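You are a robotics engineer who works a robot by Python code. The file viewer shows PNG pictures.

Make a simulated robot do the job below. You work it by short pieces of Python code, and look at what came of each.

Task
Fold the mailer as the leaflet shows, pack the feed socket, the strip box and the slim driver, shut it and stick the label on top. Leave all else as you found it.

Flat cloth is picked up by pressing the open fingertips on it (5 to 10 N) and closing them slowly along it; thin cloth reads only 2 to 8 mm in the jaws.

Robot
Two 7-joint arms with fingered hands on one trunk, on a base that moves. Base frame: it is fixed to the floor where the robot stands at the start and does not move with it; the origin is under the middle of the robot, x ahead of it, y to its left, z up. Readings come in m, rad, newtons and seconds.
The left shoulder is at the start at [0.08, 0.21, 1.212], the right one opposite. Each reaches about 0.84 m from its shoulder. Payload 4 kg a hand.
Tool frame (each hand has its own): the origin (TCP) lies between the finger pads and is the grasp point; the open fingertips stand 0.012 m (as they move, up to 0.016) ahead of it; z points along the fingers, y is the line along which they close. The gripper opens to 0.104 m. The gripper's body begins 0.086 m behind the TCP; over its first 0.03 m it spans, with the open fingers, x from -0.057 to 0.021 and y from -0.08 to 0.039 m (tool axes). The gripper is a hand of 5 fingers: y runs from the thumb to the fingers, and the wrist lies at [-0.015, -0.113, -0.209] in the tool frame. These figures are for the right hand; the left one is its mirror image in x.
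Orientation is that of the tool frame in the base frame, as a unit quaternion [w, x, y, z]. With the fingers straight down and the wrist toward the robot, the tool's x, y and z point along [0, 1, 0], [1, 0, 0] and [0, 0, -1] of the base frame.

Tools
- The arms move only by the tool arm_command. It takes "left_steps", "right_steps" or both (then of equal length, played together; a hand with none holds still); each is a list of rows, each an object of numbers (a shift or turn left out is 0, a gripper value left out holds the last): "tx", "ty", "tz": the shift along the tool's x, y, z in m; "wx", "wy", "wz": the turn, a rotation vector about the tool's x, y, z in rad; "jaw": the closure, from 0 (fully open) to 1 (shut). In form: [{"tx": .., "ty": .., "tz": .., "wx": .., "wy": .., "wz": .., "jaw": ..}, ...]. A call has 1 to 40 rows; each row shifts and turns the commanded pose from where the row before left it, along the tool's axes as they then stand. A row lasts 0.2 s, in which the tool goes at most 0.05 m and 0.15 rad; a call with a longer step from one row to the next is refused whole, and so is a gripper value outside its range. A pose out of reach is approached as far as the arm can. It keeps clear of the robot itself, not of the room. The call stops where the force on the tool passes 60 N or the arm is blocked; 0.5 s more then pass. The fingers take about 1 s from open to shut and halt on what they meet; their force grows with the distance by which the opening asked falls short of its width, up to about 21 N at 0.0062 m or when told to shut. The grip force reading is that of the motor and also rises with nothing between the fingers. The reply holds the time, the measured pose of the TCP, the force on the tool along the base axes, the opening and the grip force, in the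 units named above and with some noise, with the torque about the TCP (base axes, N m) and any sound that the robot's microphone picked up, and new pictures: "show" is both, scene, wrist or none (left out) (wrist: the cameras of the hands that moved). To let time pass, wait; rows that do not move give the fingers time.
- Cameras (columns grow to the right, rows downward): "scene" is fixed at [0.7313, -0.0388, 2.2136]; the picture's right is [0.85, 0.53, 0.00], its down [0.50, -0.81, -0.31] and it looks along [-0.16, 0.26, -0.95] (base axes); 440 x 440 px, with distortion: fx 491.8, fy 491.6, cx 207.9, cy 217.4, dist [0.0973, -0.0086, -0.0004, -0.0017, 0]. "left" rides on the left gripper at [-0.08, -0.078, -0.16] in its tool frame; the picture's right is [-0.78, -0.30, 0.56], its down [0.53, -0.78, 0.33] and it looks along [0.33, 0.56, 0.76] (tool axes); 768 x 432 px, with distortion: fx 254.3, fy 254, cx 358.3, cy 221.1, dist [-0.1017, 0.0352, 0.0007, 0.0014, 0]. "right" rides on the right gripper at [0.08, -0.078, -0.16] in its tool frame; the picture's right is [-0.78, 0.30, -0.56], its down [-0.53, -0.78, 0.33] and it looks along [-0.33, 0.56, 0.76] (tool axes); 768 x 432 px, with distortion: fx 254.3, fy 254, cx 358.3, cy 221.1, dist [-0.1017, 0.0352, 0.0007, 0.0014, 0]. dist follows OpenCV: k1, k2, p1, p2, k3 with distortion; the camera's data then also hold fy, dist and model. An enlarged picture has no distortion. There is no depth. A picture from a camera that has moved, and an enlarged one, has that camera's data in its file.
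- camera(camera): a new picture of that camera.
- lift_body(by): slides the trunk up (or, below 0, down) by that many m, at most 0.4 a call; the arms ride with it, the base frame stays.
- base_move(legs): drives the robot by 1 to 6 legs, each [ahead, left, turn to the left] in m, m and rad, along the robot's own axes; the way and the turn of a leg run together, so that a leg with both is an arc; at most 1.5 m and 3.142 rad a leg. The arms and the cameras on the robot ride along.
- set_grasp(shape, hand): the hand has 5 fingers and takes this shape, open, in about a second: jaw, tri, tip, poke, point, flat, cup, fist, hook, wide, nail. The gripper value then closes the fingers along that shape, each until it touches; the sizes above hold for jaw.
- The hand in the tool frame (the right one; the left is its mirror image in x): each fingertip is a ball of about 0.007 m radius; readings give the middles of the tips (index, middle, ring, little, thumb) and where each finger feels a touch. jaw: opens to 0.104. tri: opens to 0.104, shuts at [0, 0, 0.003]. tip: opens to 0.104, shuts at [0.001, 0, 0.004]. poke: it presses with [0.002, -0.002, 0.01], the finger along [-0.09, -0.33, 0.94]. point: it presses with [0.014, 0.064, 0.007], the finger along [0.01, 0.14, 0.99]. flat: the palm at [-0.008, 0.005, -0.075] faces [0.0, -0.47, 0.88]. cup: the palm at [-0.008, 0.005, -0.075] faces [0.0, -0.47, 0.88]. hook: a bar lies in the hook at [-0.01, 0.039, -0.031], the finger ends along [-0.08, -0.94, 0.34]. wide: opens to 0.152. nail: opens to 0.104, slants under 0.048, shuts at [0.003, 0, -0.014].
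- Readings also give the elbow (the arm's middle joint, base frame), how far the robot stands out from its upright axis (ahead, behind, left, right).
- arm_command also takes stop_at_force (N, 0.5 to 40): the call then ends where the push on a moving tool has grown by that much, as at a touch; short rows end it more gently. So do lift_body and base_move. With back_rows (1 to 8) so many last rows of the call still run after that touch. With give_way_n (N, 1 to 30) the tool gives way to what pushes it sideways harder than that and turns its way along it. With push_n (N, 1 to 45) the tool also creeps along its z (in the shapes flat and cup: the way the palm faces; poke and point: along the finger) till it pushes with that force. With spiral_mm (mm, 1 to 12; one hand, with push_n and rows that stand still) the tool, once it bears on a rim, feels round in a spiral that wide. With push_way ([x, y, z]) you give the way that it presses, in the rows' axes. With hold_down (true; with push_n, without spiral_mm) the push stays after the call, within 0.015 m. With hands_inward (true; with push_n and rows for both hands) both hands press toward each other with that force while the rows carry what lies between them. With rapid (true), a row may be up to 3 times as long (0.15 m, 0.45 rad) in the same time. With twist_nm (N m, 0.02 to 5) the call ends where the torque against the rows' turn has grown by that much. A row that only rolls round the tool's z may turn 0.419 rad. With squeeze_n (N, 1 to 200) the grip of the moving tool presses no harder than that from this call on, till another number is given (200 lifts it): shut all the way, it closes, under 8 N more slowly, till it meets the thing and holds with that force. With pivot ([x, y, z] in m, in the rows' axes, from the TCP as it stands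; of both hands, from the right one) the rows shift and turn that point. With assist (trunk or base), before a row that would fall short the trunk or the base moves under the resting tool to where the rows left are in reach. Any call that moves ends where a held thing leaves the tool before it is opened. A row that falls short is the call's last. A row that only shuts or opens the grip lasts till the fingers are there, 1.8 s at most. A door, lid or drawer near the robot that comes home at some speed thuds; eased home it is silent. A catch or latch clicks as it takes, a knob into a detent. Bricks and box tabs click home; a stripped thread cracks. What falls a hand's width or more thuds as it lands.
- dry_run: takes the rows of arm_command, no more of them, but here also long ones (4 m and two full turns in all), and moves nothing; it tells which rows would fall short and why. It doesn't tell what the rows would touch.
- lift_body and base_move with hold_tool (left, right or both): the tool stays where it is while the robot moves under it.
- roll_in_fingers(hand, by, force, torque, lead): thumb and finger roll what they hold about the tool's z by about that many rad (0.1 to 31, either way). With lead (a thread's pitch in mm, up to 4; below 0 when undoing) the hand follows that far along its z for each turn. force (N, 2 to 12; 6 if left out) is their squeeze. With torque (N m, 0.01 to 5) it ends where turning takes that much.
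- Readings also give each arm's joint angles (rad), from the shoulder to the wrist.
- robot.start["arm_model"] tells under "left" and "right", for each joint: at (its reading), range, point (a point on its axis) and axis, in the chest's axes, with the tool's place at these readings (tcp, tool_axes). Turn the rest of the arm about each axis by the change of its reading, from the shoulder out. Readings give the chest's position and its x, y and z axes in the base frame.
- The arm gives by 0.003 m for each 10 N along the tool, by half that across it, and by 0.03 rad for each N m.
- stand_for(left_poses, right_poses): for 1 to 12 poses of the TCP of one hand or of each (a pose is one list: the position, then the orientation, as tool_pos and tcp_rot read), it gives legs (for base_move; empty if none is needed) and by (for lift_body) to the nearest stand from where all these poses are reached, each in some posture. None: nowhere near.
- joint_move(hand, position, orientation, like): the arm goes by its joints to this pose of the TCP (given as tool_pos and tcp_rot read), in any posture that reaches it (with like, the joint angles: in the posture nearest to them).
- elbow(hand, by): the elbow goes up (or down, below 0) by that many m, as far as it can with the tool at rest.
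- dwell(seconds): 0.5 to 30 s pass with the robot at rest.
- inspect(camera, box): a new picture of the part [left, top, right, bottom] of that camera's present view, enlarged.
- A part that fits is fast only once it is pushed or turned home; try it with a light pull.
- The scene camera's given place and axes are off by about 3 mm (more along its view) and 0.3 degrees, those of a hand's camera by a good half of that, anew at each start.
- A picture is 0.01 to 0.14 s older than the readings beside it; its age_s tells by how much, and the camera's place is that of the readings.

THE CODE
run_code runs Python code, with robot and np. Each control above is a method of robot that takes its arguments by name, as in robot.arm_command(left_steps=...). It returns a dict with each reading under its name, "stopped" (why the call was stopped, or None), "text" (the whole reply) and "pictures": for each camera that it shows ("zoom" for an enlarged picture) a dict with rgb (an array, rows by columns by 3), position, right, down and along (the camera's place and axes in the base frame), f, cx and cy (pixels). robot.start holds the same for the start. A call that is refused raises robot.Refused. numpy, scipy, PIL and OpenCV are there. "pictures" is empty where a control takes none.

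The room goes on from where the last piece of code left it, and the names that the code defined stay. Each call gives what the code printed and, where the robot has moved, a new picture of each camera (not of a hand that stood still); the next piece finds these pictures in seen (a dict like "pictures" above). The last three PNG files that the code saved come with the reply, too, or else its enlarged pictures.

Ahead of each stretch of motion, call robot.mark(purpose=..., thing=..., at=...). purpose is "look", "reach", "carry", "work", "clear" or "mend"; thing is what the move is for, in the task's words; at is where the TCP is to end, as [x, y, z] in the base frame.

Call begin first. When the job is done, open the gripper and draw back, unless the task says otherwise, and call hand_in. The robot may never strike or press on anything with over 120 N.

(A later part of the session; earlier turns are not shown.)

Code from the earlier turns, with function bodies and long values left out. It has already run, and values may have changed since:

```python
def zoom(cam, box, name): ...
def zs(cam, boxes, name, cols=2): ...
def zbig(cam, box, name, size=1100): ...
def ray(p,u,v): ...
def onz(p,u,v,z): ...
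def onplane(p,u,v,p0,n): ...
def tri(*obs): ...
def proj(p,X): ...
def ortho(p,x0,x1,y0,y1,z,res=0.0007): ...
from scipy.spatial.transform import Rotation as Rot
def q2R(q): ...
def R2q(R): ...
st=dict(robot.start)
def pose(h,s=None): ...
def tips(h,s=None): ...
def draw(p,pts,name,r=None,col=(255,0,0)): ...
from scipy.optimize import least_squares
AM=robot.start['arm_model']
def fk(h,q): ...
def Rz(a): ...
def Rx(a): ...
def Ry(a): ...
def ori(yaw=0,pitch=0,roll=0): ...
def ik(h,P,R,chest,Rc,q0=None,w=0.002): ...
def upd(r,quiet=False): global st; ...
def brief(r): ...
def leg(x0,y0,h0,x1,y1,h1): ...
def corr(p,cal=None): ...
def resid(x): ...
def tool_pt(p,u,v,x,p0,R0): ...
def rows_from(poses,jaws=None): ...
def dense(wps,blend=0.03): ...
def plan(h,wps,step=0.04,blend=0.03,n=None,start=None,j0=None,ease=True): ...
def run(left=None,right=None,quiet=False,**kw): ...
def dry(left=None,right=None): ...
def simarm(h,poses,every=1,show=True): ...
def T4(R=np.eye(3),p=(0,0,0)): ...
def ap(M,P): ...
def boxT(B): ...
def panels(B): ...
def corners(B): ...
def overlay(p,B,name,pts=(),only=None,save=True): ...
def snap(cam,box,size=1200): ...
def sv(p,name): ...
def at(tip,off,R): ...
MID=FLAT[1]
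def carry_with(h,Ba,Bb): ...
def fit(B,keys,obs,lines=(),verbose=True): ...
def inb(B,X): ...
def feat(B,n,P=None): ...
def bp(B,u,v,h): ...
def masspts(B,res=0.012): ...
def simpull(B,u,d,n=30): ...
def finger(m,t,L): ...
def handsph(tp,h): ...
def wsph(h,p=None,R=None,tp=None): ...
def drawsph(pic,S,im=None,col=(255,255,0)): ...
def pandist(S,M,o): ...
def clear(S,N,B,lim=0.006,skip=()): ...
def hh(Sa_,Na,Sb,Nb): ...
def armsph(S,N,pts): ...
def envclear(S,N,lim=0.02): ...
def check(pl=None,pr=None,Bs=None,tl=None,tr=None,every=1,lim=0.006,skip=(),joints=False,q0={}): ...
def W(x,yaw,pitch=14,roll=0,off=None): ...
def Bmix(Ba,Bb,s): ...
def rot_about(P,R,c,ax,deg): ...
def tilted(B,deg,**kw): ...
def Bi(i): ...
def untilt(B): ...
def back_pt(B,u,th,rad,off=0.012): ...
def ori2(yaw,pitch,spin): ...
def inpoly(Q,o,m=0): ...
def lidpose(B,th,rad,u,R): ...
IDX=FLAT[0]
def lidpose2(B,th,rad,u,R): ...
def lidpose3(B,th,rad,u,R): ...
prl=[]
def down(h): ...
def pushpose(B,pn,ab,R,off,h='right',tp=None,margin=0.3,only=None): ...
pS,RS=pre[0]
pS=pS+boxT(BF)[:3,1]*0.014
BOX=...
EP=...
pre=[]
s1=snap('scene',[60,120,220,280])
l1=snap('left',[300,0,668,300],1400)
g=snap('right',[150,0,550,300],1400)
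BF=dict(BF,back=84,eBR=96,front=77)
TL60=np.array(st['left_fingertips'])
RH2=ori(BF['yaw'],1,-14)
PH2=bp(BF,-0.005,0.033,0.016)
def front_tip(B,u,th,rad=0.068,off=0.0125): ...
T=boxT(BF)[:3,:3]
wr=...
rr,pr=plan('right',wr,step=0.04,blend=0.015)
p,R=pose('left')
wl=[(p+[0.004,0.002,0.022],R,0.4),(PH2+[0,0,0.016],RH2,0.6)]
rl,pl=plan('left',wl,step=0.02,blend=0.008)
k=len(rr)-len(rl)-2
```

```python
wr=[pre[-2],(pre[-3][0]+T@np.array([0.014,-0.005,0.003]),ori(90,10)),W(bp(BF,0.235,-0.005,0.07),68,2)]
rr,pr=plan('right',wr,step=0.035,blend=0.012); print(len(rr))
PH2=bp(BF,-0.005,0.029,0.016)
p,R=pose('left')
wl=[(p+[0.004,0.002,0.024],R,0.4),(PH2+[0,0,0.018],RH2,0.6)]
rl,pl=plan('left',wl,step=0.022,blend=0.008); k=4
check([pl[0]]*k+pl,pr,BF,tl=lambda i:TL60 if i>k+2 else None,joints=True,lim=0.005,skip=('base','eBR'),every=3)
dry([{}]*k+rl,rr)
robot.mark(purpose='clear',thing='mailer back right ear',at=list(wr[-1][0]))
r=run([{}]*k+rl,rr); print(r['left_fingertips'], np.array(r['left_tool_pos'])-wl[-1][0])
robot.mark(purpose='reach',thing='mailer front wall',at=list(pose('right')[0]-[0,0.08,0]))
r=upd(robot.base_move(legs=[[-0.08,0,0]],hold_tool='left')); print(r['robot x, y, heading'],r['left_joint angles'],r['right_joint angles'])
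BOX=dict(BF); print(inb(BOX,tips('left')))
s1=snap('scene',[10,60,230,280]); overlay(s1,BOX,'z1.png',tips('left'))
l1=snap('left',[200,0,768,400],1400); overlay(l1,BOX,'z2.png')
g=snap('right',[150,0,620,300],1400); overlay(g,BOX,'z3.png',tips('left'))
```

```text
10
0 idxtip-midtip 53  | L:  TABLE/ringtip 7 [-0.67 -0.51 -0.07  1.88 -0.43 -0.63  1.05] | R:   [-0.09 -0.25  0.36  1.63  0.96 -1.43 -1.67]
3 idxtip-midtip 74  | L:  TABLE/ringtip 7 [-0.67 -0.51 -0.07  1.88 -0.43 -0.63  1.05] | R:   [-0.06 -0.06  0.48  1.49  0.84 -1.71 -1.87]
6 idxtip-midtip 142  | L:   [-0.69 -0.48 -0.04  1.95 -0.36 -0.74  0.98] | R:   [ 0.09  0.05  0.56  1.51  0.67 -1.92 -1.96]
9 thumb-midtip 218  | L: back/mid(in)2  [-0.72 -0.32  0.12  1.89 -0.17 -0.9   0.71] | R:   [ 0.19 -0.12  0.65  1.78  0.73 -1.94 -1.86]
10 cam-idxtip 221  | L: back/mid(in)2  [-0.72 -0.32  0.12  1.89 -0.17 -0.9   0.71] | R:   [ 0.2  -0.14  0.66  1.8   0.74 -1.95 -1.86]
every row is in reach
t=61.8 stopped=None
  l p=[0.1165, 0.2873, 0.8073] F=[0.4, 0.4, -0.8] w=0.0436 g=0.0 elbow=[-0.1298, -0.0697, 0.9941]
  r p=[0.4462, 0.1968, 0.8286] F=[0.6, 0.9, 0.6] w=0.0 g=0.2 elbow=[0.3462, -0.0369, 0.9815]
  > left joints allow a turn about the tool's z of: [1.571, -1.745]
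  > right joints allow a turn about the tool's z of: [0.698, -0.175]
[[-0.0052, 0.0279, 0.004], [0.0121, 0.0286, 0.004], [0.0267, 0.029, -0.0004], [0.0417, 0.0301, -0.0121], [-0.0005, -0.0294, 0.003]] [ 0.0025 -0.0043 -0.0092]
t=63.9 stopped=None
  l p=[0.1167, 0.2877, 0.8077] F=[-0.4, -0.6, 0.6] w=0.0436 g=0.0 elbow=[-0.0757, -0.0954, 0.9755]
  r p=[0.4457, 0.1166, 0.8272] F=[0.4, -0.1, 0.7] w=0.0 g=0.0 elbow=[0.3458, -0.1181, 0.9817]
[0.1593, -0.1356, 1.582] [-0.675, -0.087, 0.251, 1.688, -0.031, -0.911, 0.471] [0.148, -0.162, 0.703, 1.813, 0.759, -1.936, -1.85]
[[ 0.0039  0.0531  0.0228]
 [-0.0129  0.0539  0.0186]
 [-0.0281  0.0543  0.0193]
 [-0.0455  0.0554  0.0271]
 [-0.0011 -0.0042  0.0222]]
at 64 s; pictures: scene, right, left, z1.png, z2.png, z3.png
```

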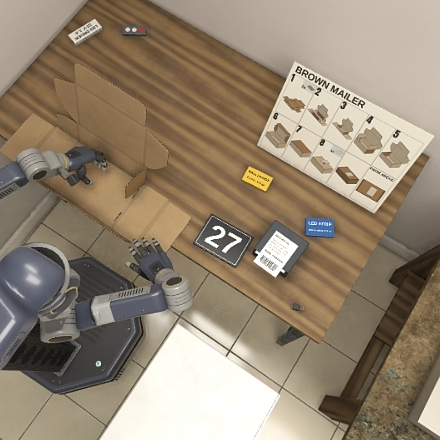

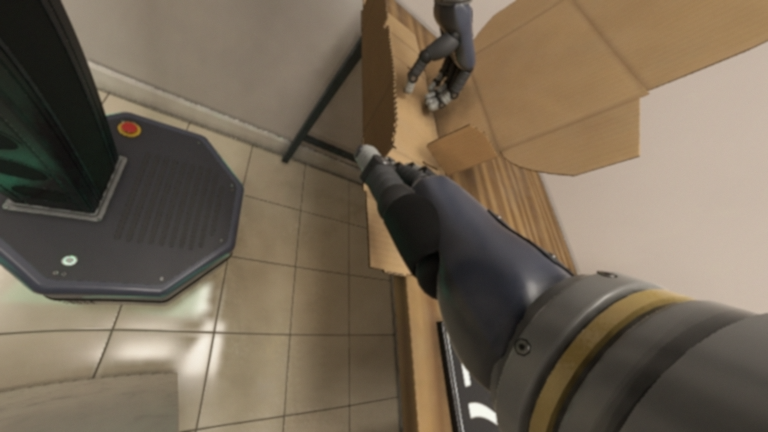

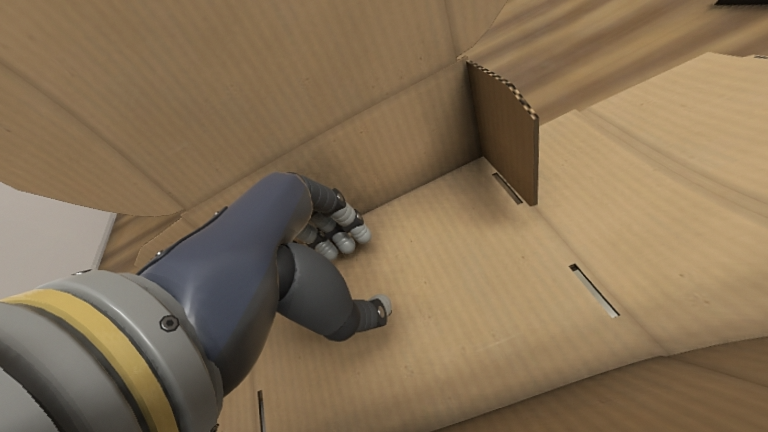

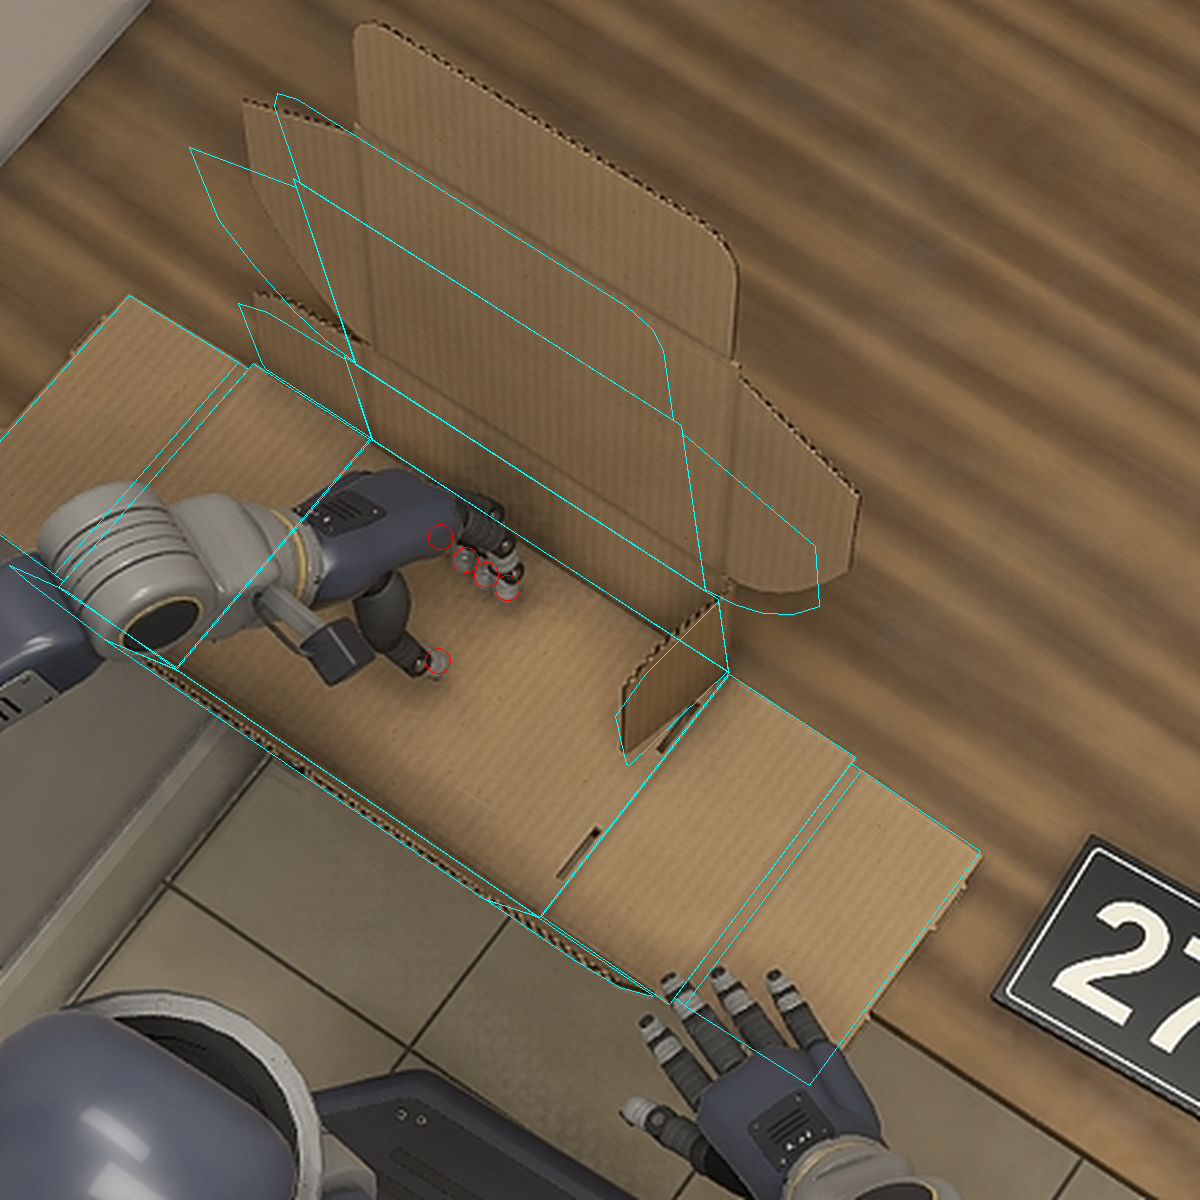

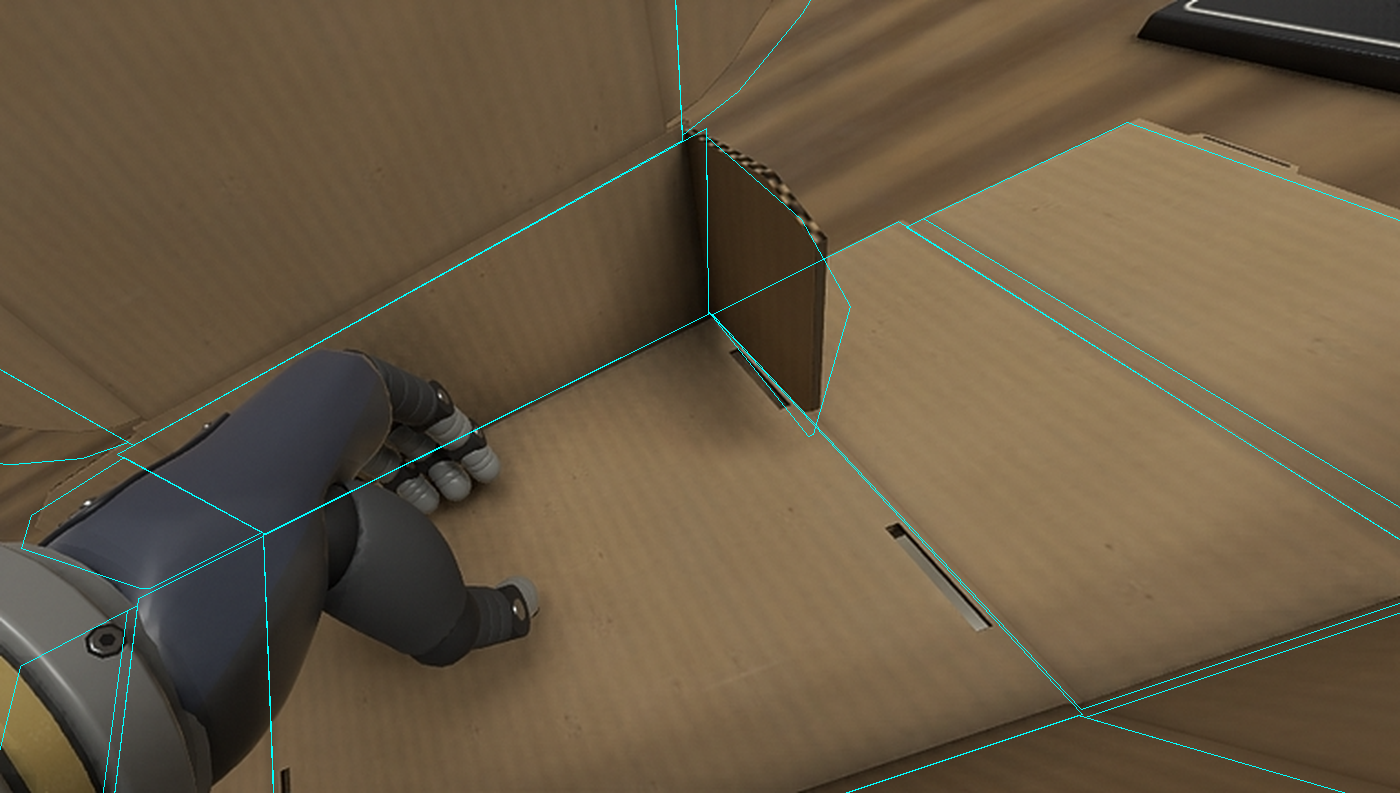

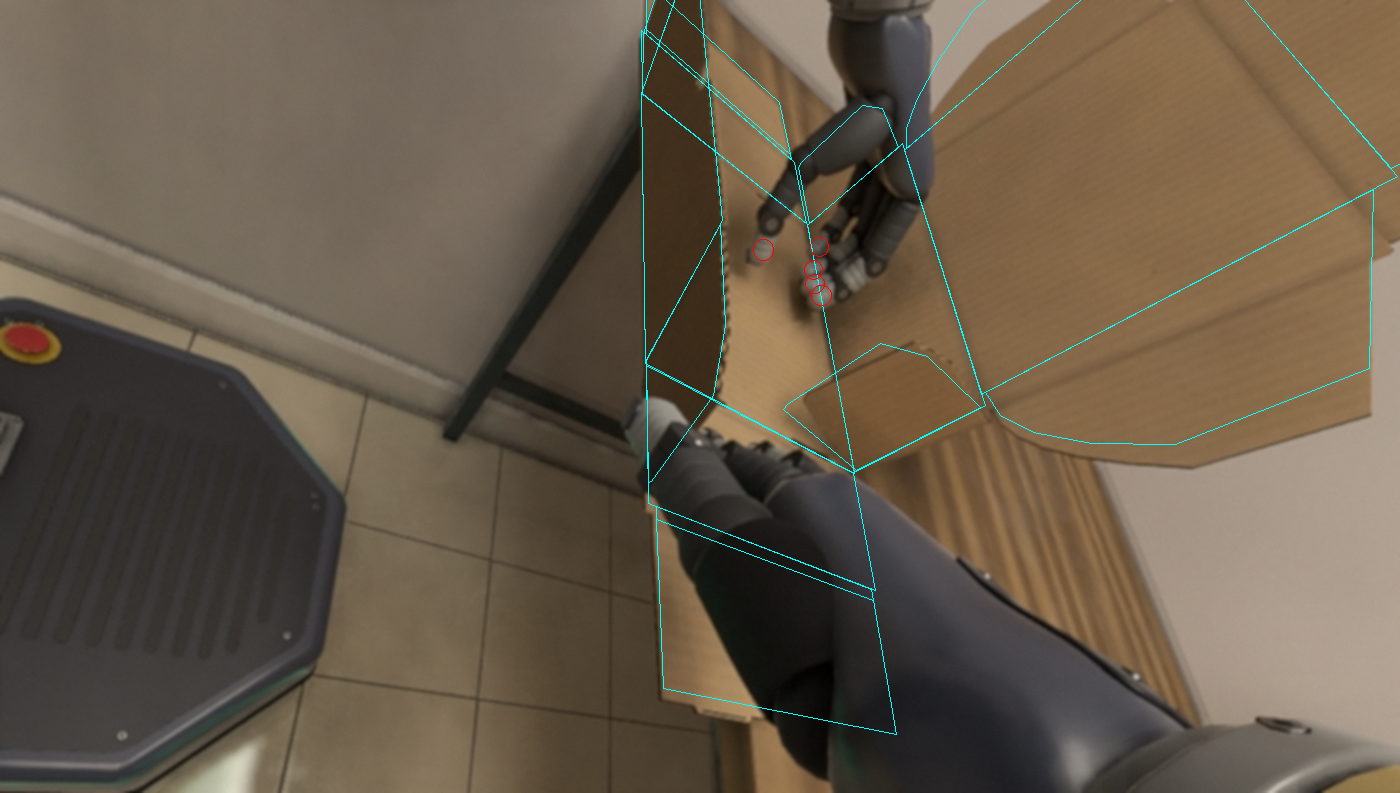

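```python
BOX=fit(dict(BOX),['x','y','yaw','back','lid','eBR'],[(s1,'LtipFar',130,294),(s1,'RtipFar',982,854),(s1,'slotRnear',579,853),(s1,'flapR.m',859,495),(s1,'flapL.m',245,100),(s1,'earBL.m',256,293),(s1,'lidR.m',738,362),(s1,'lidL.m',356,123),(s1,'earBR.m',624,688),(l1,'slotRnear',939,577),(l1,'earBR.m',823,238)])
BF=dict(BOX); T=boxT(BF)[:3,:3]
TL60=np.array(st['left_fingertips'])
RH2=ori(BF['yaw'],1,-11); PH2=bp(BF,-0.005,0.035,0.0135); print(inb(BF,PH2+TL60@RH2.T))
print(clear(*wsph('left',PH2,RH2),dict(BF,front=143),0.012))
wr=[W(bp(BF,0.215,-0.14,0.068),52,0),W(bp(BF,0.14,-0.15,0.062),38,-2),W(front_tip(BF,0.075,66),28,-2)]
rr,pr=plan('right',wr,step=0.04,blend=0.015)
rl,pl=plan('left',[(PH2,RH2)],n=4)
qe=check(pl,pr,BF,joints=True,lim=0.005,skip=('base',),every=2)
FP=[(80,28,-2),(95,26,-4),(110,24,-6),(126,22,-8),(143,22,-10)]
prf=[W(front_tip(BF,0.07,th,0.068,0.0115),yw,pt) for th,yw,pt in FP]
qe=check([(PH2,RH2)]*5,prf,lambda i:dict(BF,front=FP[i][0]),joints=True,lim=0.005,skip=('base',),q0=qe)
dry(rl,rr+plan('right',prf,start=wr[-1],step=0.018)[0])
```

```text
{'x': 0.118, 'y': 0.2621, 'yaw': -2.5112, 'back': 73.9642, 'lid': -0.3755, 'eBR': 97.5531} res mm [ 0.3  1.  -1.2 -0.4 -0.5  0.2  2.4 -0.4 -0.4  0.9 -0.3 -2.1  1.3  1.9  0.2  0.5  1.7 -0.2 -1.7  0.2 -0.1  1.7]
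[[ 0.0008  0.063   0.011 ]
 [-0.0162  0.0637  0.0078]
 [-0.0314  0.064   0.0093]
 [-0.0483  0.0649  0.0179]
 [-0.0038  0.0057  0.0101]]
base/idxtip(in)4 base/mid(in)7 base/midtip(in)0 base/ring(in)9 base/ringtip(in)2 base/littip(in)10 base/thumbtip(in)3 back/idx(in)9 back/idxtip(in)9 back/mid(in)-0 back/midtip(in)3 back/ring(in)3 back/ringtip(in)5
0 cam-midtip 214  | L:   [-0.67 -0.08  0.25  1.68 -0.03 -0.92  0.46] | R:   [ 0.15 -0.15  0.7   1.81  0.75 -1.94 -1.85]
2 cam-midtip 203  | L:   [-0.68 -0.06  0.25  1.65 -0.06 -0.91  0.47] | R:   [ 0.24 -0.38  0.6   1.95  0.86 -1.78 -1.74]
4 cam-midtip 182  | L: back/mid(in)-0 back/midtip(in)3 back/ring(in)3 back/ringtip(in)5 TABLE/midtip 3 [-0.68 -0.04  0.25  1.62 -0.1  -0.9   0.49] | R:   [ 0.47 -0.77  0.34  2.14  0.88 -1.45 -1.67]
6 cam-midtip 151  | L: back/mid(in)-0 back/midtip(in)3 back/ring(in)3 back/ringtip(in)5 TABLE/midtip 3 [-0.68 -0.04  0.25  1.62 -0.1  -0.9   0.49] | R:   [ 0.69 -1.11  0.    2.22  0.69 -1.05 -1.65]
8 cam-ring 129  | L: back/mid(in)-0 back/midtip(in)3 back/ring(in)3 back/ringtip(in)5 TABLE/midtip 3 [-0.68 -0.04  0.25  1.62 -0.1  -0.9   0.49] | R:   [ 0.3  -1.13 -0.3   2.17  0.21 -0.6  -0.88]
9 cam-ring 125  | L: back/mid(in)-0 back/midtip(in)3 back/ring(in)3 back/ringtip(in)5 TABLE/midtip 3 [-0.68 -0.04  0.25  1.62 -0.1  -0.9   0.49] | R:   [ 0.31 -1.13 -0.35  2.16  0.12 -0.57 -0.8 ]
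0 cam-ring 108  | L: back/mid(in)-0 back/midtip(in)3 back/ring(in)3 back/ringtip(in)5 TABLE/midtip 3 [-0.68 -0.04  0.25  1.62 -0.1  -0.9   0.49] | R: front/midtip(out)1 front/ring(out)5 front/ringtip(out)1 front/littip(out)5  [ 0.37 -1.1  -0.4   2.18  0.07 -0.65 -0.79]
1 cam-ring 94  | L: back/mid(in)-0 back/midtip(in)3 back/ring(in)3 back/ringtip(in)5 TABLE/midtip 3 [-0.68 -0.04  0.25  1.62 -0.1  -0.9   0.49] | R: front/midtip(out)1 front/ringtip(out)1  [ 0.5  -1.07 -0.49  2.19 -0.04 -0.74 -0.76]
2 cam-ring 85  | L: back/mid(in)-0 back/midtip(in)3 back/ring(in)3 back/ringtip(in)5 TABLE/midtip 3 [-0.68 -0.04  0.25  1.62 -0.1  -0.9   0.49] | R: front/midtip(out)1 front/ringtip(out)2  [ 0.62 -1.04 -0.58  2.18 -0.15 -0.82 -0.73]
3 cam-palm 76  | L: back/mid(in)-0 back/midtip(in)3 back/ring(in)3 back/ringtip(in)5 TABLE/midtip 3 [-0.68 -0.04  0.25  1.62 -0.1  -0.9   0.49] | R: front/midtip(out)0 front/ringtip(out)3  [ 0.74 -1.01 -0.67  2.15 -0.25 -0.89 -0.7 ]
4 cam-palm 67  | L: back/mid(in)-0 back/midtip(in)3 back/ring(in)3 back/ringtip(in)5 TABLE/midtip 3 [-0.68 -0.04  0.25  1.62 -0.1  -0.9   0.49] | R: front/midtip(out)0 front/ringtip(out)3  [ 0.83 -0.94 -0.74  2.1  -0.29 -0.97 -0.69]
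right hand would fall short: row 11 (row 11: the arm would meet the robot's body; short by 0.014 m and 0.017 rad; another posture of the arm reaches the last pose; with assist the robot looks for a place from which the rows are in reach)
at 64 s; pictures: scene
```

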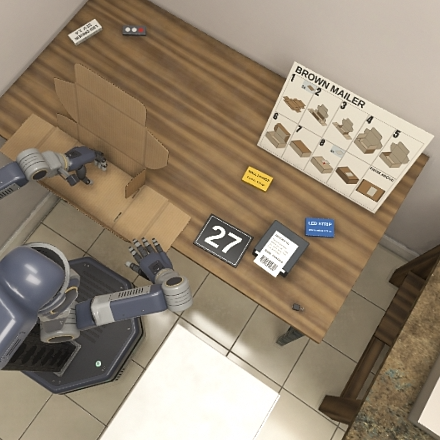

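```python
for pt,yw in ((12,28),(18,30),(14,40)):
    wr=[W(bp(BF,0.215,-0.14,0.064),52,pt-4),W(bp(BF,0.14,-0.15,0.06),yw+8,pt),W(front_tip(BF,0.075,66,off=0.016),yw,pt)]
    rr,pr=plan('right',wr,step=0.04,blend=0.015)
    FP=[(80,yw,pt),(95,yw-2,pt-2),(110,yw-4,pt-5),(126,yw-6,pt-8),(143,yw-6,pt-10)]
    prf=[W(front_tip(BF,0.07,th,0.068,0.0115),y_,p_) for th,y_,p_ in FP]
    print(pt,yw); a=simarm('right',pr+prf,4)
    dry(rl,rr+plan('right',prf,start=wr[-1],step=0.018)[0])
```

```text
12 28
0 err 0.0000 [ 0.15 -0.15  0.7   1.81  0.75 -1.94 -1.85] elb [ 0.35 -0.12  0.98] wr [0.56 0.09 1.03]
4 err 0.0000 [ 0.45 -0.64  0.49  1.94  1.06 -1.58 -1.86] elb [ 0.28 -0.23  1.04] wr [ 0.51 -0.04  1.  ]
8 err 0.0000 [ 0.85 -1.13  0.05  1.98  1.11 -1.05 -2.1 ] elb [ 0.16 -0.24  1.16] wr [ 0.35 -0.1   0.98]
12 err 0.0219 [ 1.85 -1.13  0.08  1.98  0.62 -1.6  -2.59] elb [0.1  0.02 1.16] wr [ 0.32 -0.07  0.98]
15 err 0.0000 [ 0.95 -1.1  -0.48  2.03  0.29 -0.71 -1.36] elb [ 0.15 -0.23  1.15] wr [0.27 0.01 1.01]
right hand would fall short: row 13 (row 13: the arm would meet the robot's body; short by 0.007 m and 0.017 rad; another posture of the arm reaches the last pose; with assist the robot looks for a place from which the rows are in reach)
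18 30
0 err 0.0000 [ 0.15 -0.15  0.7   1.81  0.75 -1.94 -1.85] elb [ 0.35 -0.12  0.98] wr [0.56 0.09 1.03]
4 err 0.0000 [ 0.42 -0.56  0.56  1.82  1.13 -1.66 -1.94] elb [ 0.29 -0.21  1.03] wr [ 0.53 -0.04  0.98]
8 err 0.0000 [ 0.84 -1.04  0.11  1.88  1.22 -1.17 -2.19] elb [ 0.17 -0.24  1.14] wr [ 0.36 -0.1   0.95]
12 err 0.0000 [ 0.91 -1.13 -0.12  1.95  1.08 -0.92 -2.09] elb [ 0.15 -0.23  1.16] wr [ 0.31 -0.07  0.97]
15 err 0.0000 [ 1.05 -1.1  -0.36  1.97  0.63 -0.79 -1.76] elb [ 0.13 -0.2   1.15] wr [ 0.29 -0.    0.99]
right hand would fall short: row 15 (row 15: the arm would meet the robot's body; short by 0.013 m and 0.052 rad; another posture of the arm reaches the last pose; with assist the robot looks for a place from which the rows are in reach)
14 40
0 err 0.0000 [ 0.15 -0.15  0.7   1.81  0.75 -1.94 -1.85] elb [ 0.35 -0.12  0.98] wr [0.56 0.09 1.03]
4 err 0.0000 [ 0.45 -0.64  0.49  1.91  1.09 -1.58 -1.9 ] elb [ 0.28 -0.23  1.04] wr [ 0.51 -0.04  0.99]
8 err 0.0000 [ 0.72 -1.    0.02  1.95  1.05 -1.12 -2.02] elb [ 0.2  -0.26  1.13] wr [ 0.37 -0.07  0.97]
12 err 0.0000 [ 0.9  -1.01 -0.25  2.06  0.69 -1.02 -1.76] elb [ 0.17 -0.23  1.13] wr [ 0.33 -0.01  1.  ]
14 err 0.0000 [ 1.05 -0.96 -0.43  2.02  0.42 -1.01 -1.61] elb [ 0.15 -0.2   1.12] wr [0.32 0.03 1.01]
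every row is in reach
at 64 s; pictures: scene
```

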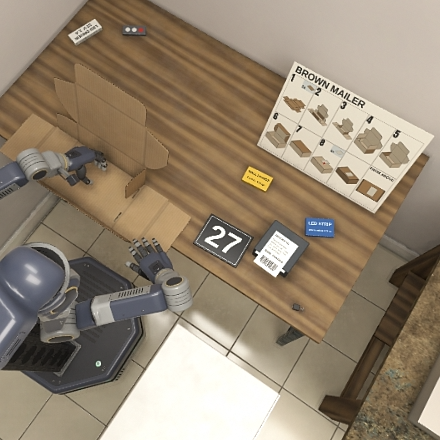

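```python
def sim_elbow(h,by,q=None,pose_=None):
    q=np.array(st[h+'_joint angles'] if q is None else q,float); ch=np.array(st['chest position']); Rc=np.array(st['chest axes']).T
    P,R,pts=fk(h,q); z0=pts[3][2]; m=AM[h]; lo=np.array(m['range'])[:,0]+.02; hi=np.array(m['range'])[:,1]-.02
    for s in np.linspace(0,1,12)[1:]:
        q0=np.clip(q,lo+1e-3,hi-1e-3)
        def res(x):
            p,r,pt=fk(h,x); return np.r_[p-P,0.2*Rot.from_matrix(r@R.T).as_rotvec(),0.2*(pt[3][2]-z0-by*s),0.0005*(x-q0)]
        q=least_squares(res,q0,bounds=(lo,hi)).x
    print('elbow ->',q.round(2),(Rc@fk(h,q)[2][3]+ch).round(3)); return q
def simq(h,poses,q,every=3):
    ch=np.array(st['chest position']); Rc=np.array(st['chest axes']).T
    for i,(p,R) in enumerate(poses):
        q,e,pts=ik(h,p,R,ch,Rc,q)
        if i%every==0 or i==len(poses)-1 or e>0.002: print(i,'err %.3f'%e,q.round(2),'elb',pts[3].round(2),'wr',pts[5].round(2))
    return q
yw,pt=30,12
wr=[W(bp(BF,0.215,-0.14,0.064),52,pt-4),W(bp(BF,0.14,-0.15,0.06),yw+8,pt),W(front_tip(BF,0.075,66,off=0.016),yw,pt)]
rr,pr=plan('right',wr,step=0.04,blend=0.015)
FP=[(80,yw,pt),(95,yw-2,pt-2),(110,yw-4,pt-5),(126,yw-6,pt-8),(143,yw-6,pt-10)]
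prf=[W(front_tip(BF,0.07,th,0.068,0.0115),y_,p_) for th,y_,p_ in FP]
EF=[(0,0.062,25,12),(22,0.062,36,12),(45,0.062,52,12),(68,0.062,70,12),(90,0.062,86,12),(118,0.062,100,12),(146,0.06,108,12)]
pef=[]
for ps,lev,y_,p_ in EF:
    R=ori(y_,p_); p,n,Q=pushpose(dict(BF,front=90,eFR=ps),'eFR',(0.03,lev),R,MID); pef.append((p,R)); print(ps,n,Q)
q=sim_elbow('right',0.04); q=simq('right',pr+prf+prf[::-1][1:],q)
qe=check([(PH2,RH2)]*7,pef,lambda i:dict(BF,front=90,eFR=EF[i][0]),joints=True,lim=0.005,skip=('base','back'),q0={'right':q})
```

```text
0 midtip [0.03  0.062]
22 midtip [0.03  0.062]
45 midtip [0.03  0.062]
68 midtip [0.03  0.062]
90 midtip [0.03  0.062]
118 midtip [0.03  0.062]
146 idxtip [0.028 0.035]
elbow -> [-0.65 -0.54  1.12  1.81  1.16 -1.58 -1.6 ] [ 0.452 -0.197  1.018]
0 err 0.000 [-0.67 -0.53  1.13  1.81  1.15 -1.58 -1.59] elb [ 0.45 -0.19  1.02] wr [0.56 0.09 1.03]
3 err 0.000 [-0.23 -0.75  0.74  1.91  1.27 -1.32 -1.65] elb [ 0.41 -0.27  1.06] wr [ 0.53 -0.    1.01]
6 err 0.000 [ 0.18 -1.02  0.27  1.99  1.31 -0.93 -1.8 ] elb [ 0.32 -0.32  1.13] wr [ 0.43 -0.08  0.99]
9 err 0.000 [ 0.39 -1.13 -0.1   1.97  1.19 -0.59 -1.85] elb [ 0.27 -0.32  1.16] wr [ 0.33 -0.09  0.98]
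12 err 0.000 [ 0.57 -1.11 -0.24  2.04  0.83 -0.61 -1.61] elb [ 0.22 -0.3   1.16] wr [ 0.3  -0.05  1.  ]
15 err 0.000 [ 0.99 -1.09 -0.47  2.03  0.32 -0.77 -1.43] elb [ 0.15 -0.22  1.15] wr [0.28 0.01 1.01]
18 err 0.000 [ 0.59 -1.12 -0.24  2.04  0.84 -0.63 -1.64] elb [ 0.22 -0.29  1.16] wr [ 0.3  -0.05  1.  ]
19 err 0.000 [ 0.49 -1.12 -0.18  2.    1.03 -0.61 -1.76] elb [ 0.24 -0.31  1.16] wr [ 0.31 -0.07  0.99]
0 cam-idxtip 191  | L:  TABLE/midtip 3 [-0.68 -0.04  0.25  1.62 -0.1  -0.9   0.49] | R: eFR/midtip(out)-0 eFR/ringtip(out)2  [ 0.39 -0.91  0.2   1.87  1.28 -0.82 -1.78]
1 cam-idxtip 188  | L:  TABLE/midtip 3 [-0.68 -0.04  0.25  1.62 -0.1  -0.9   0.49] | R: eFR/midtip(out)-0  [ 0.24 -0.72  0.31  1.83  1.19 -1.01 -1.68]
2 thumb-midtip 178  | L:  TABLE/midtip 3 [-0.68 -0.04  0.25  1.62 -0.1  -0.9   0.49] | R: eFR/midtip(out)-1  [ 0.09 -0.45  0.46  1.72  1.09 -1.32 -1.7 ]
3 thumb-midtip 156  | L:  TABLE/midtip 3 [-0.68 -0.04  0.25  1.62 -0.1  -0.9   0.49] | R: eFR/midtip(out)-1  [ 0.04 -0.13  0.54  1.53  0.89 -1.65 -1.84]
4 thumb-midtip 133  | L:  TABLE/midtip 3 [-0.68 -0.04  0.25  1.62 -0.1  -0.9   0.49] | R: eFR/midtip(out)-1  [ 0.05  0.11  0.49  1.34  0.72 -1.82 -1.98]
5 thumb-midtip 104  | L:  TABLE/midtip 3 [-0.68 -0.04  0.25  1.62 -0.1  -0.9   0.49] | R: eFR/midtip(out)-1 eBR/littip(out)5  [ 0.02  0.26  0.4   1.18  0.63 -1.88 -2.07]
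6 thumb-ringtip 84  | L:  TABLE/midtip 3 [-0.68 -0.04  0.25  1.62 -0.1  -0.9   0.49] | R: eFR/idxtip(out)-1 eFR/midtip(out)2 eBR/lit(out)-4 eBR/littip(in)-3  [-0.03  0.29  0.35  1.14  0.62 -1.89 -2.1 ]
at 64 s; pictures: none, as the robot has not moved
```

```python
q=sim_elbow('right',0.075); q=simq('right',pr+prf+prf[::-1][1:]+pef,q,4)
robot.mark(purpose='reach',thing='mailer front wall',at=list(wr[-1][0]))
r=upd(robot.elbow(hand='right',by=0.075)); print(r['right_joint angles'])
rr,pr=plan('right',wr,step=0.04,blend=0.015); rl,pl=plan('left',[(PH2,RH2)],n=4)
t=dry(rl,rr+plan('right',prf,start=wr[-1],step=0.018)[0])
if 'every row' in t:
    r=run(rl,rr); print(r['right_joint angles'])
    robot.mark(purpose='work',thing='mailer',at=list(PH2))
    r=run(left=[{},{},{},{}],push_n=18,push_way=down('left'),hold_down=True); print(inb(BF,tips('left')))
```

```text
elbow -> [-0.81 -0.72  1.08  1.81  1.32 -1.38 -1.53] [ 0.506 -0.212  1.053]
0 err 0.000 [-0.83 -0.72  1.1   1.81  1.31 -1.38 -1.52] elb [ 0.51 -0.21  1.05] wr [0.56 0.09 1.03]
4 err 0.000 [-0.24 -0.94  0.59  1.94  1.41 -1.05 -1.67] elb [ 0.42 -0.31  1.11] wr [ 0.51 -0.04  1.  ]
8 err 0.000 [ 0.22 -1.11 -0.03  1.98  1.25 -0.57 -1.78] elb [ 0.31 -0.33  1.16] wr [ 0.35 -0.09  0.98]
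12 err 0.000 [ 0.54 -1.11 -0.25  2.04  0.83 -0.6  -1.59] elb [ 0.23 -0.3   1.15] wr [ 0.3  -0.05  1.  ]
16 err 0.000 [ 0.87 -1.12 -0.41  2.07  0.43 -0.71 -1.44] elb [ 0.16 -0.25  1.16] wr [ 0.28 -0.01  1.02]
20 err 0.000 [ 0.36 -0.92  0.2   1.87  1.3  -0.79 -1.77] elb [ 0.28 -0.29  1.1 ] wr [ 0.42 -0.07  0.95]
24 err 0.000 [ 0.02  0.11  0.53  1.34  0.71 -1.82 -1.98] elb [ 0.36 -0.04  0.97] wr [0.51 0.22 0.95]
26 err 0.000 [-0.06  0.29  0.39  1.14  0.6  -1.9  -2.11] elb [0.36 0.01 0.98] wr [0.44 0.3  0.95]
t=65.8 stopped=None
  l p=[0.1172, 0.2873, 0.8062] F=[-0.6, 0.3, -0.2] w=0.0436 g=0.1 elbow=[-0.0751, -0.0943, 0.974]
  r p=[0.448, 0.118, 0.8282] F=[-0.1, -0.5, -0.7] w=0.0 g=0.0 elbow=[0.5029, -0.2078, 1.0494]
[-0.794, -0.703, 1.094, 1.813, 1.297, -1.401, -1.529]
right hand would fall short: row 13 (row 13: the arm would meet the robot's body; short by 0.007 m and 0.017 rad; another posture of the arm reaches the last pose; with assist the robot looks for a place from which the rows are in reach)
at 66 s; pictures: scene
```

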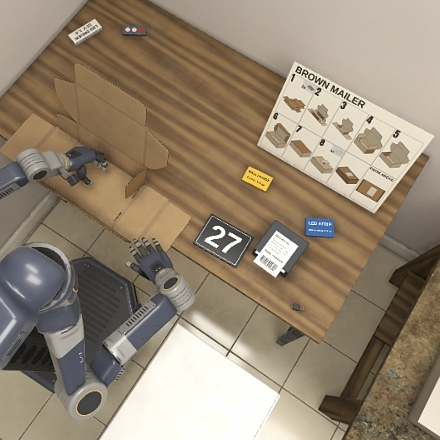

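```python
r=upd(robot.lift_body(by=0.08,hold_tool='both')); print(r['right_joint angles'],r['left_joint angles'],r['chest position'])
yw,pt=36,10
wr=[W(bp(BF,0.215,-0.14,0.064),54,pt-3),W(bp(BF,0.14,-0.15,0.06),yw+8,pt),W(front_tip(BF,0.075,66,off=0.022),yw,pt)]
rr,pr=plan('right',wr,step=0.04,blend=0.015); rl,pl=plan('left',[(PH2,RH2)],n=4)
FP=[(80,yw,pt),(95,yw-2,pt-2),(110,yw-4,pt-5),(126,yw-6,pt-8),(143,yw-8,pt-10)]
prf=[pushpose(dict(BF,front=th),'front',(-0.065,0.068),ori(y_,p_),MID)[0:1]+(ori(y_,p_),) for th,y_,p_ in FP]
a=simarm('right',pr+prf,3)
t=dry(rl,rr+plan('right',prf,start=wr[-1],step=0.018)[0])
if 'every row' in t:
    r=run(rl,rr); print(r['right_joint angles'])
    robot.mark(purpose='work',thing='mailer',at=list(PH2))
    r=run(left=[{},{},{},{}],push_n=18,push_way=down('left'),hold_down=True); print(inb(BF,tips('left')))
    l1=snap('left',[200,0,768,400],1400); overlay(l1,BF,'z2.png')
```

```text
t=67.6 stopped=None
  l p=[0.1171, 0.2888, 0.8061] F=[0.1, 0.1, -0.6] w=0.0436 g=0.0 elbow=[-0.0756, -0.0971, 1.0547]
  r p=[0.445, 0.1172, 0.8271] F=[0.4, 0.1, 0.2] w=0.0 g=0.1 elbow=[0.4901, -0.1933, 1.1162]
[-0.798, -0.621, 1.004, 1.566, 1.26, -1.262, -1.709] [-0.693, -0.079, 0.264, 1.419, -0.049, -0.651, 0.494] [0.1594, -0.1364, 1.35]
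0 err 0.0000 [-0.8  -0.62  1.01  1.56  1.25 -1.26 -1.7 ] elb [ 0.49 -0.19  1.11] wr [0.56 0.09 1.03]
3 err 0.0000 [-0.38 -0.78  0.63  1.65  1.39 -1.03 -1.81] elb [ 0.44 -0.27  1.15] wr [ 0.53 -0.01  1.01]
6 err 0.0000 [-0.03 -0.89  0.15  1.71  1.4  -0.65 -1.88] elb [ 0.38 -0.3   1.18] wr [ 0.41 -0.07  0.99]
9 err 0.0000 [ 0.13 -0.91 -0.11  1.69  1.3  -0.43 -1.85] elb [ 0.34 -0.3   1.18] wr [ 0.34 -0.08  0.98]
12 err 0.0000 [ 0.53 -0.88 -0.28  1.82  0.67 -0.6  -1.44] elb [ 0.25 -0.27  1.17] wr [ 0.31 -0.02  1.02]
14 err 0.0000 [ 0.81 -0.83 -0.45  1.77  0.36 -0.67 -1.28] elb [ 0.21 -0.23  1.16] wr [0.29 0.03 1.02]
every row is in reach
t=69.8 stopped=None
  l p=[0.1127, 0.2967, 0.797] F=[0.4, -0.2, 1.8] w=0.0426 g=0.0 elbow=[-0.069, -0.0871, 1.051]
  r p=[0.2367, 0.035, 0.7999] F=[-0.5, 0.7, 0.5] w=0.0 g=0.0 elbow=[0.3339, -0.2995, 1.1827]
  > left_touch: [-, [0.0146, 0.0259, 0.0116], -, -, -]
  > left joints allow a turn about the tool's z of: [0.0, -2.793]
  > right joints allow a turn about the tool's z of: [0.349, -3.491]
[0.157, -0.909, -0.105, 1.693, 1.288, -0.454, -1.85]
t=71.1 stopped=None
  l p=[0.1141, 0.297, 0.7965] F=[-1.1, -2.1, 18.7] w=0.0415 g=0.1 elbow=[-0.0685, -0.0878, 1.0512]
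  r p=[0.2359, 0.0353, 0.7987] F=[0.9, 0.1, 0.5] w=0.0 g=0.1 elbow=[0.3339, -0.2995, 1.1827]
  > left_mean force: [-1.29, -1.03, 14.09]
  > left_still pressing with: 18
  > left_touch: [-, [0.0155, 0.0247, 0.0107], [0.0315, 0.0277, 0.0076], -, [0.0053, -0.0315, 0.0109]]
  > right_mean force: [0.34, 0.12, 0.1]
  > left joints allow a turn about the tool's z of: [0.0, -2.793]
[[ 0.0002  0.0627  0.0118]
 [-0.0159  0.0601  0.0105]
 [-0.0331  0.0626  0.0092]
 [-0.0489  0.0643  0.0187]
 [-0.0041  0.0054  0.0104]]
at 71 s; pictures: scene, right, left, z2.png
```

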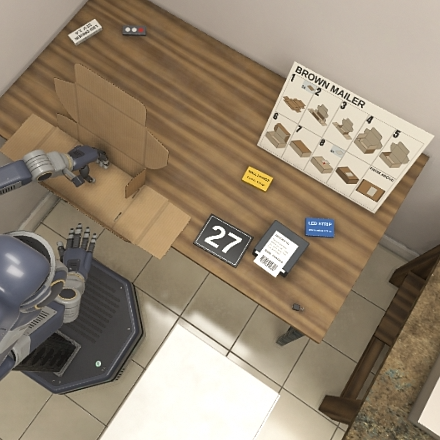

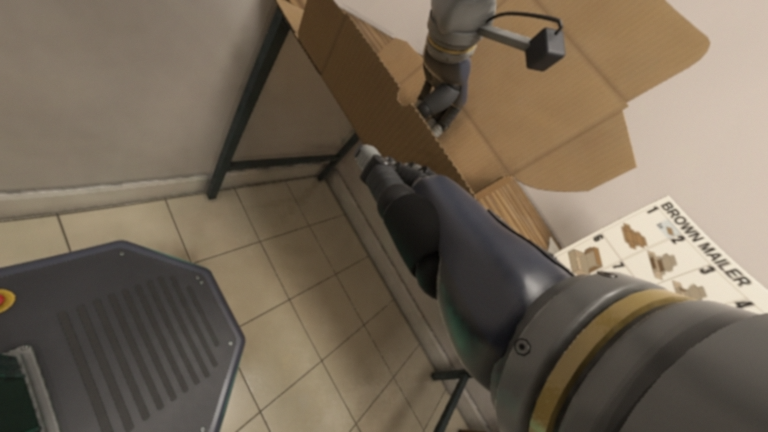

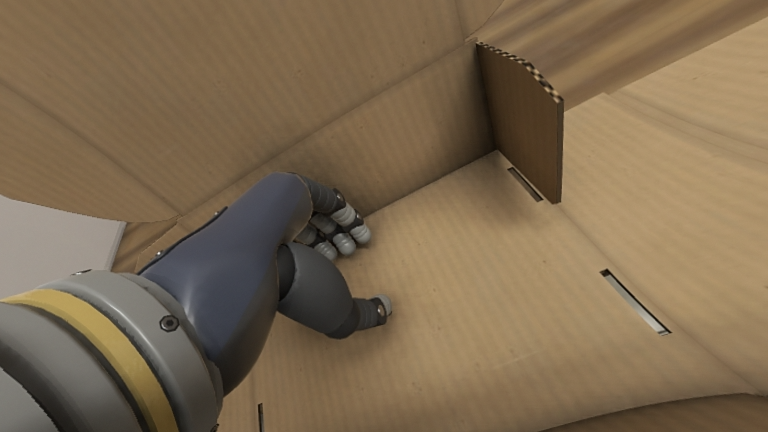

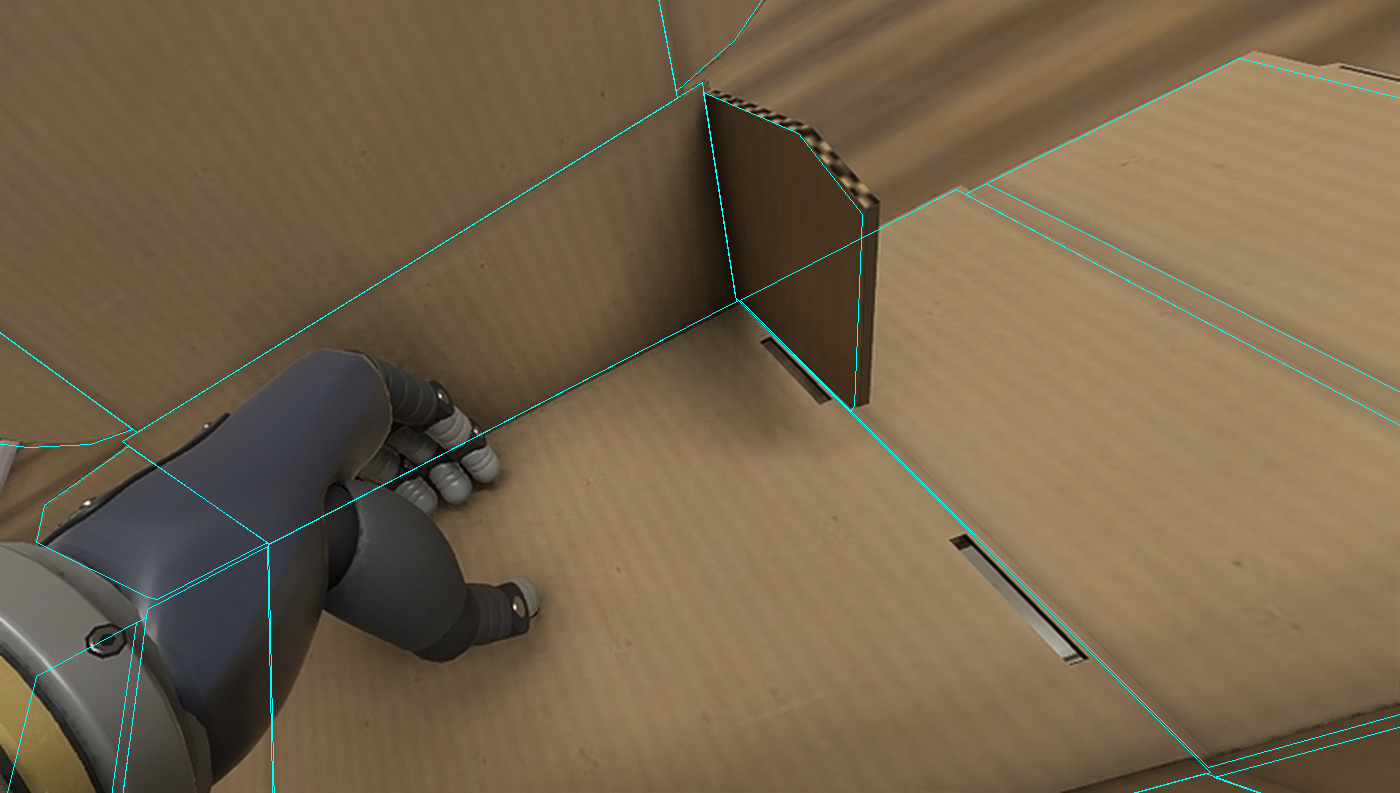

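```python
FP=[(80,yw,pt),(95,yw-2,pt-2),(110,yw-4,pt-5),(126,yw-6,pt-8),(140,yw-8,pt-10)]
prf=[pushpose(dict(BF,front=th),'front',(-0.065,0.068),ori(y_,p_),MID)[0:1]+(ori(y_,p_),) for th,y_,p_ in FP]
rr,pr=plan('right',prf,step=0.02,blend=0.004)
robot.mark(purpose='work',thing='mailer front wall',at=list(prf[-1][0]))
r=run(right=rr+[{},{}])
BOX=dict(BF,front=138)
s1=snap('scene',[40,120,220,300]); overlay(s1,BOX,'z1.png',tips('right'))
l1=snap('left',[250,100,768,432],1400); overlay(l1,BOX,'z2.png')
```

```text
t=74.9 stopped=None
  l p=[0.1146, 0.3, 0.7964] F=[-0.1, 0.0, 17.3] w=0.0427 g=0.1 elbow=[-0.0676, -0.0872, 1.054]
  r p=[0.2229, 0.1164, 0.8158] F=[0.0, -3.0, 2.0] w=0.0 g=0.1 elbow=[0.2878, -0.2552, 1.1425]
  > left_mean force: [-0.54, -1.38, 16.84]
  > left_still pressing with: 18
  > left_touch: [-, [0.0146, 0.0285, 0.0123], -, -, [0.0057, -0.03, 0.0106]]
  > right_mean force: [0.33, -3.5, 2.33]
  > right_touch: [-, [-0.0137, 0.1139, -0.0178], -, -, -]
  > right joints allow a turn about the tool's z of: [0.0, -4.887]
at 75 s; pictures: scene, right, z1.png, z2.png
```

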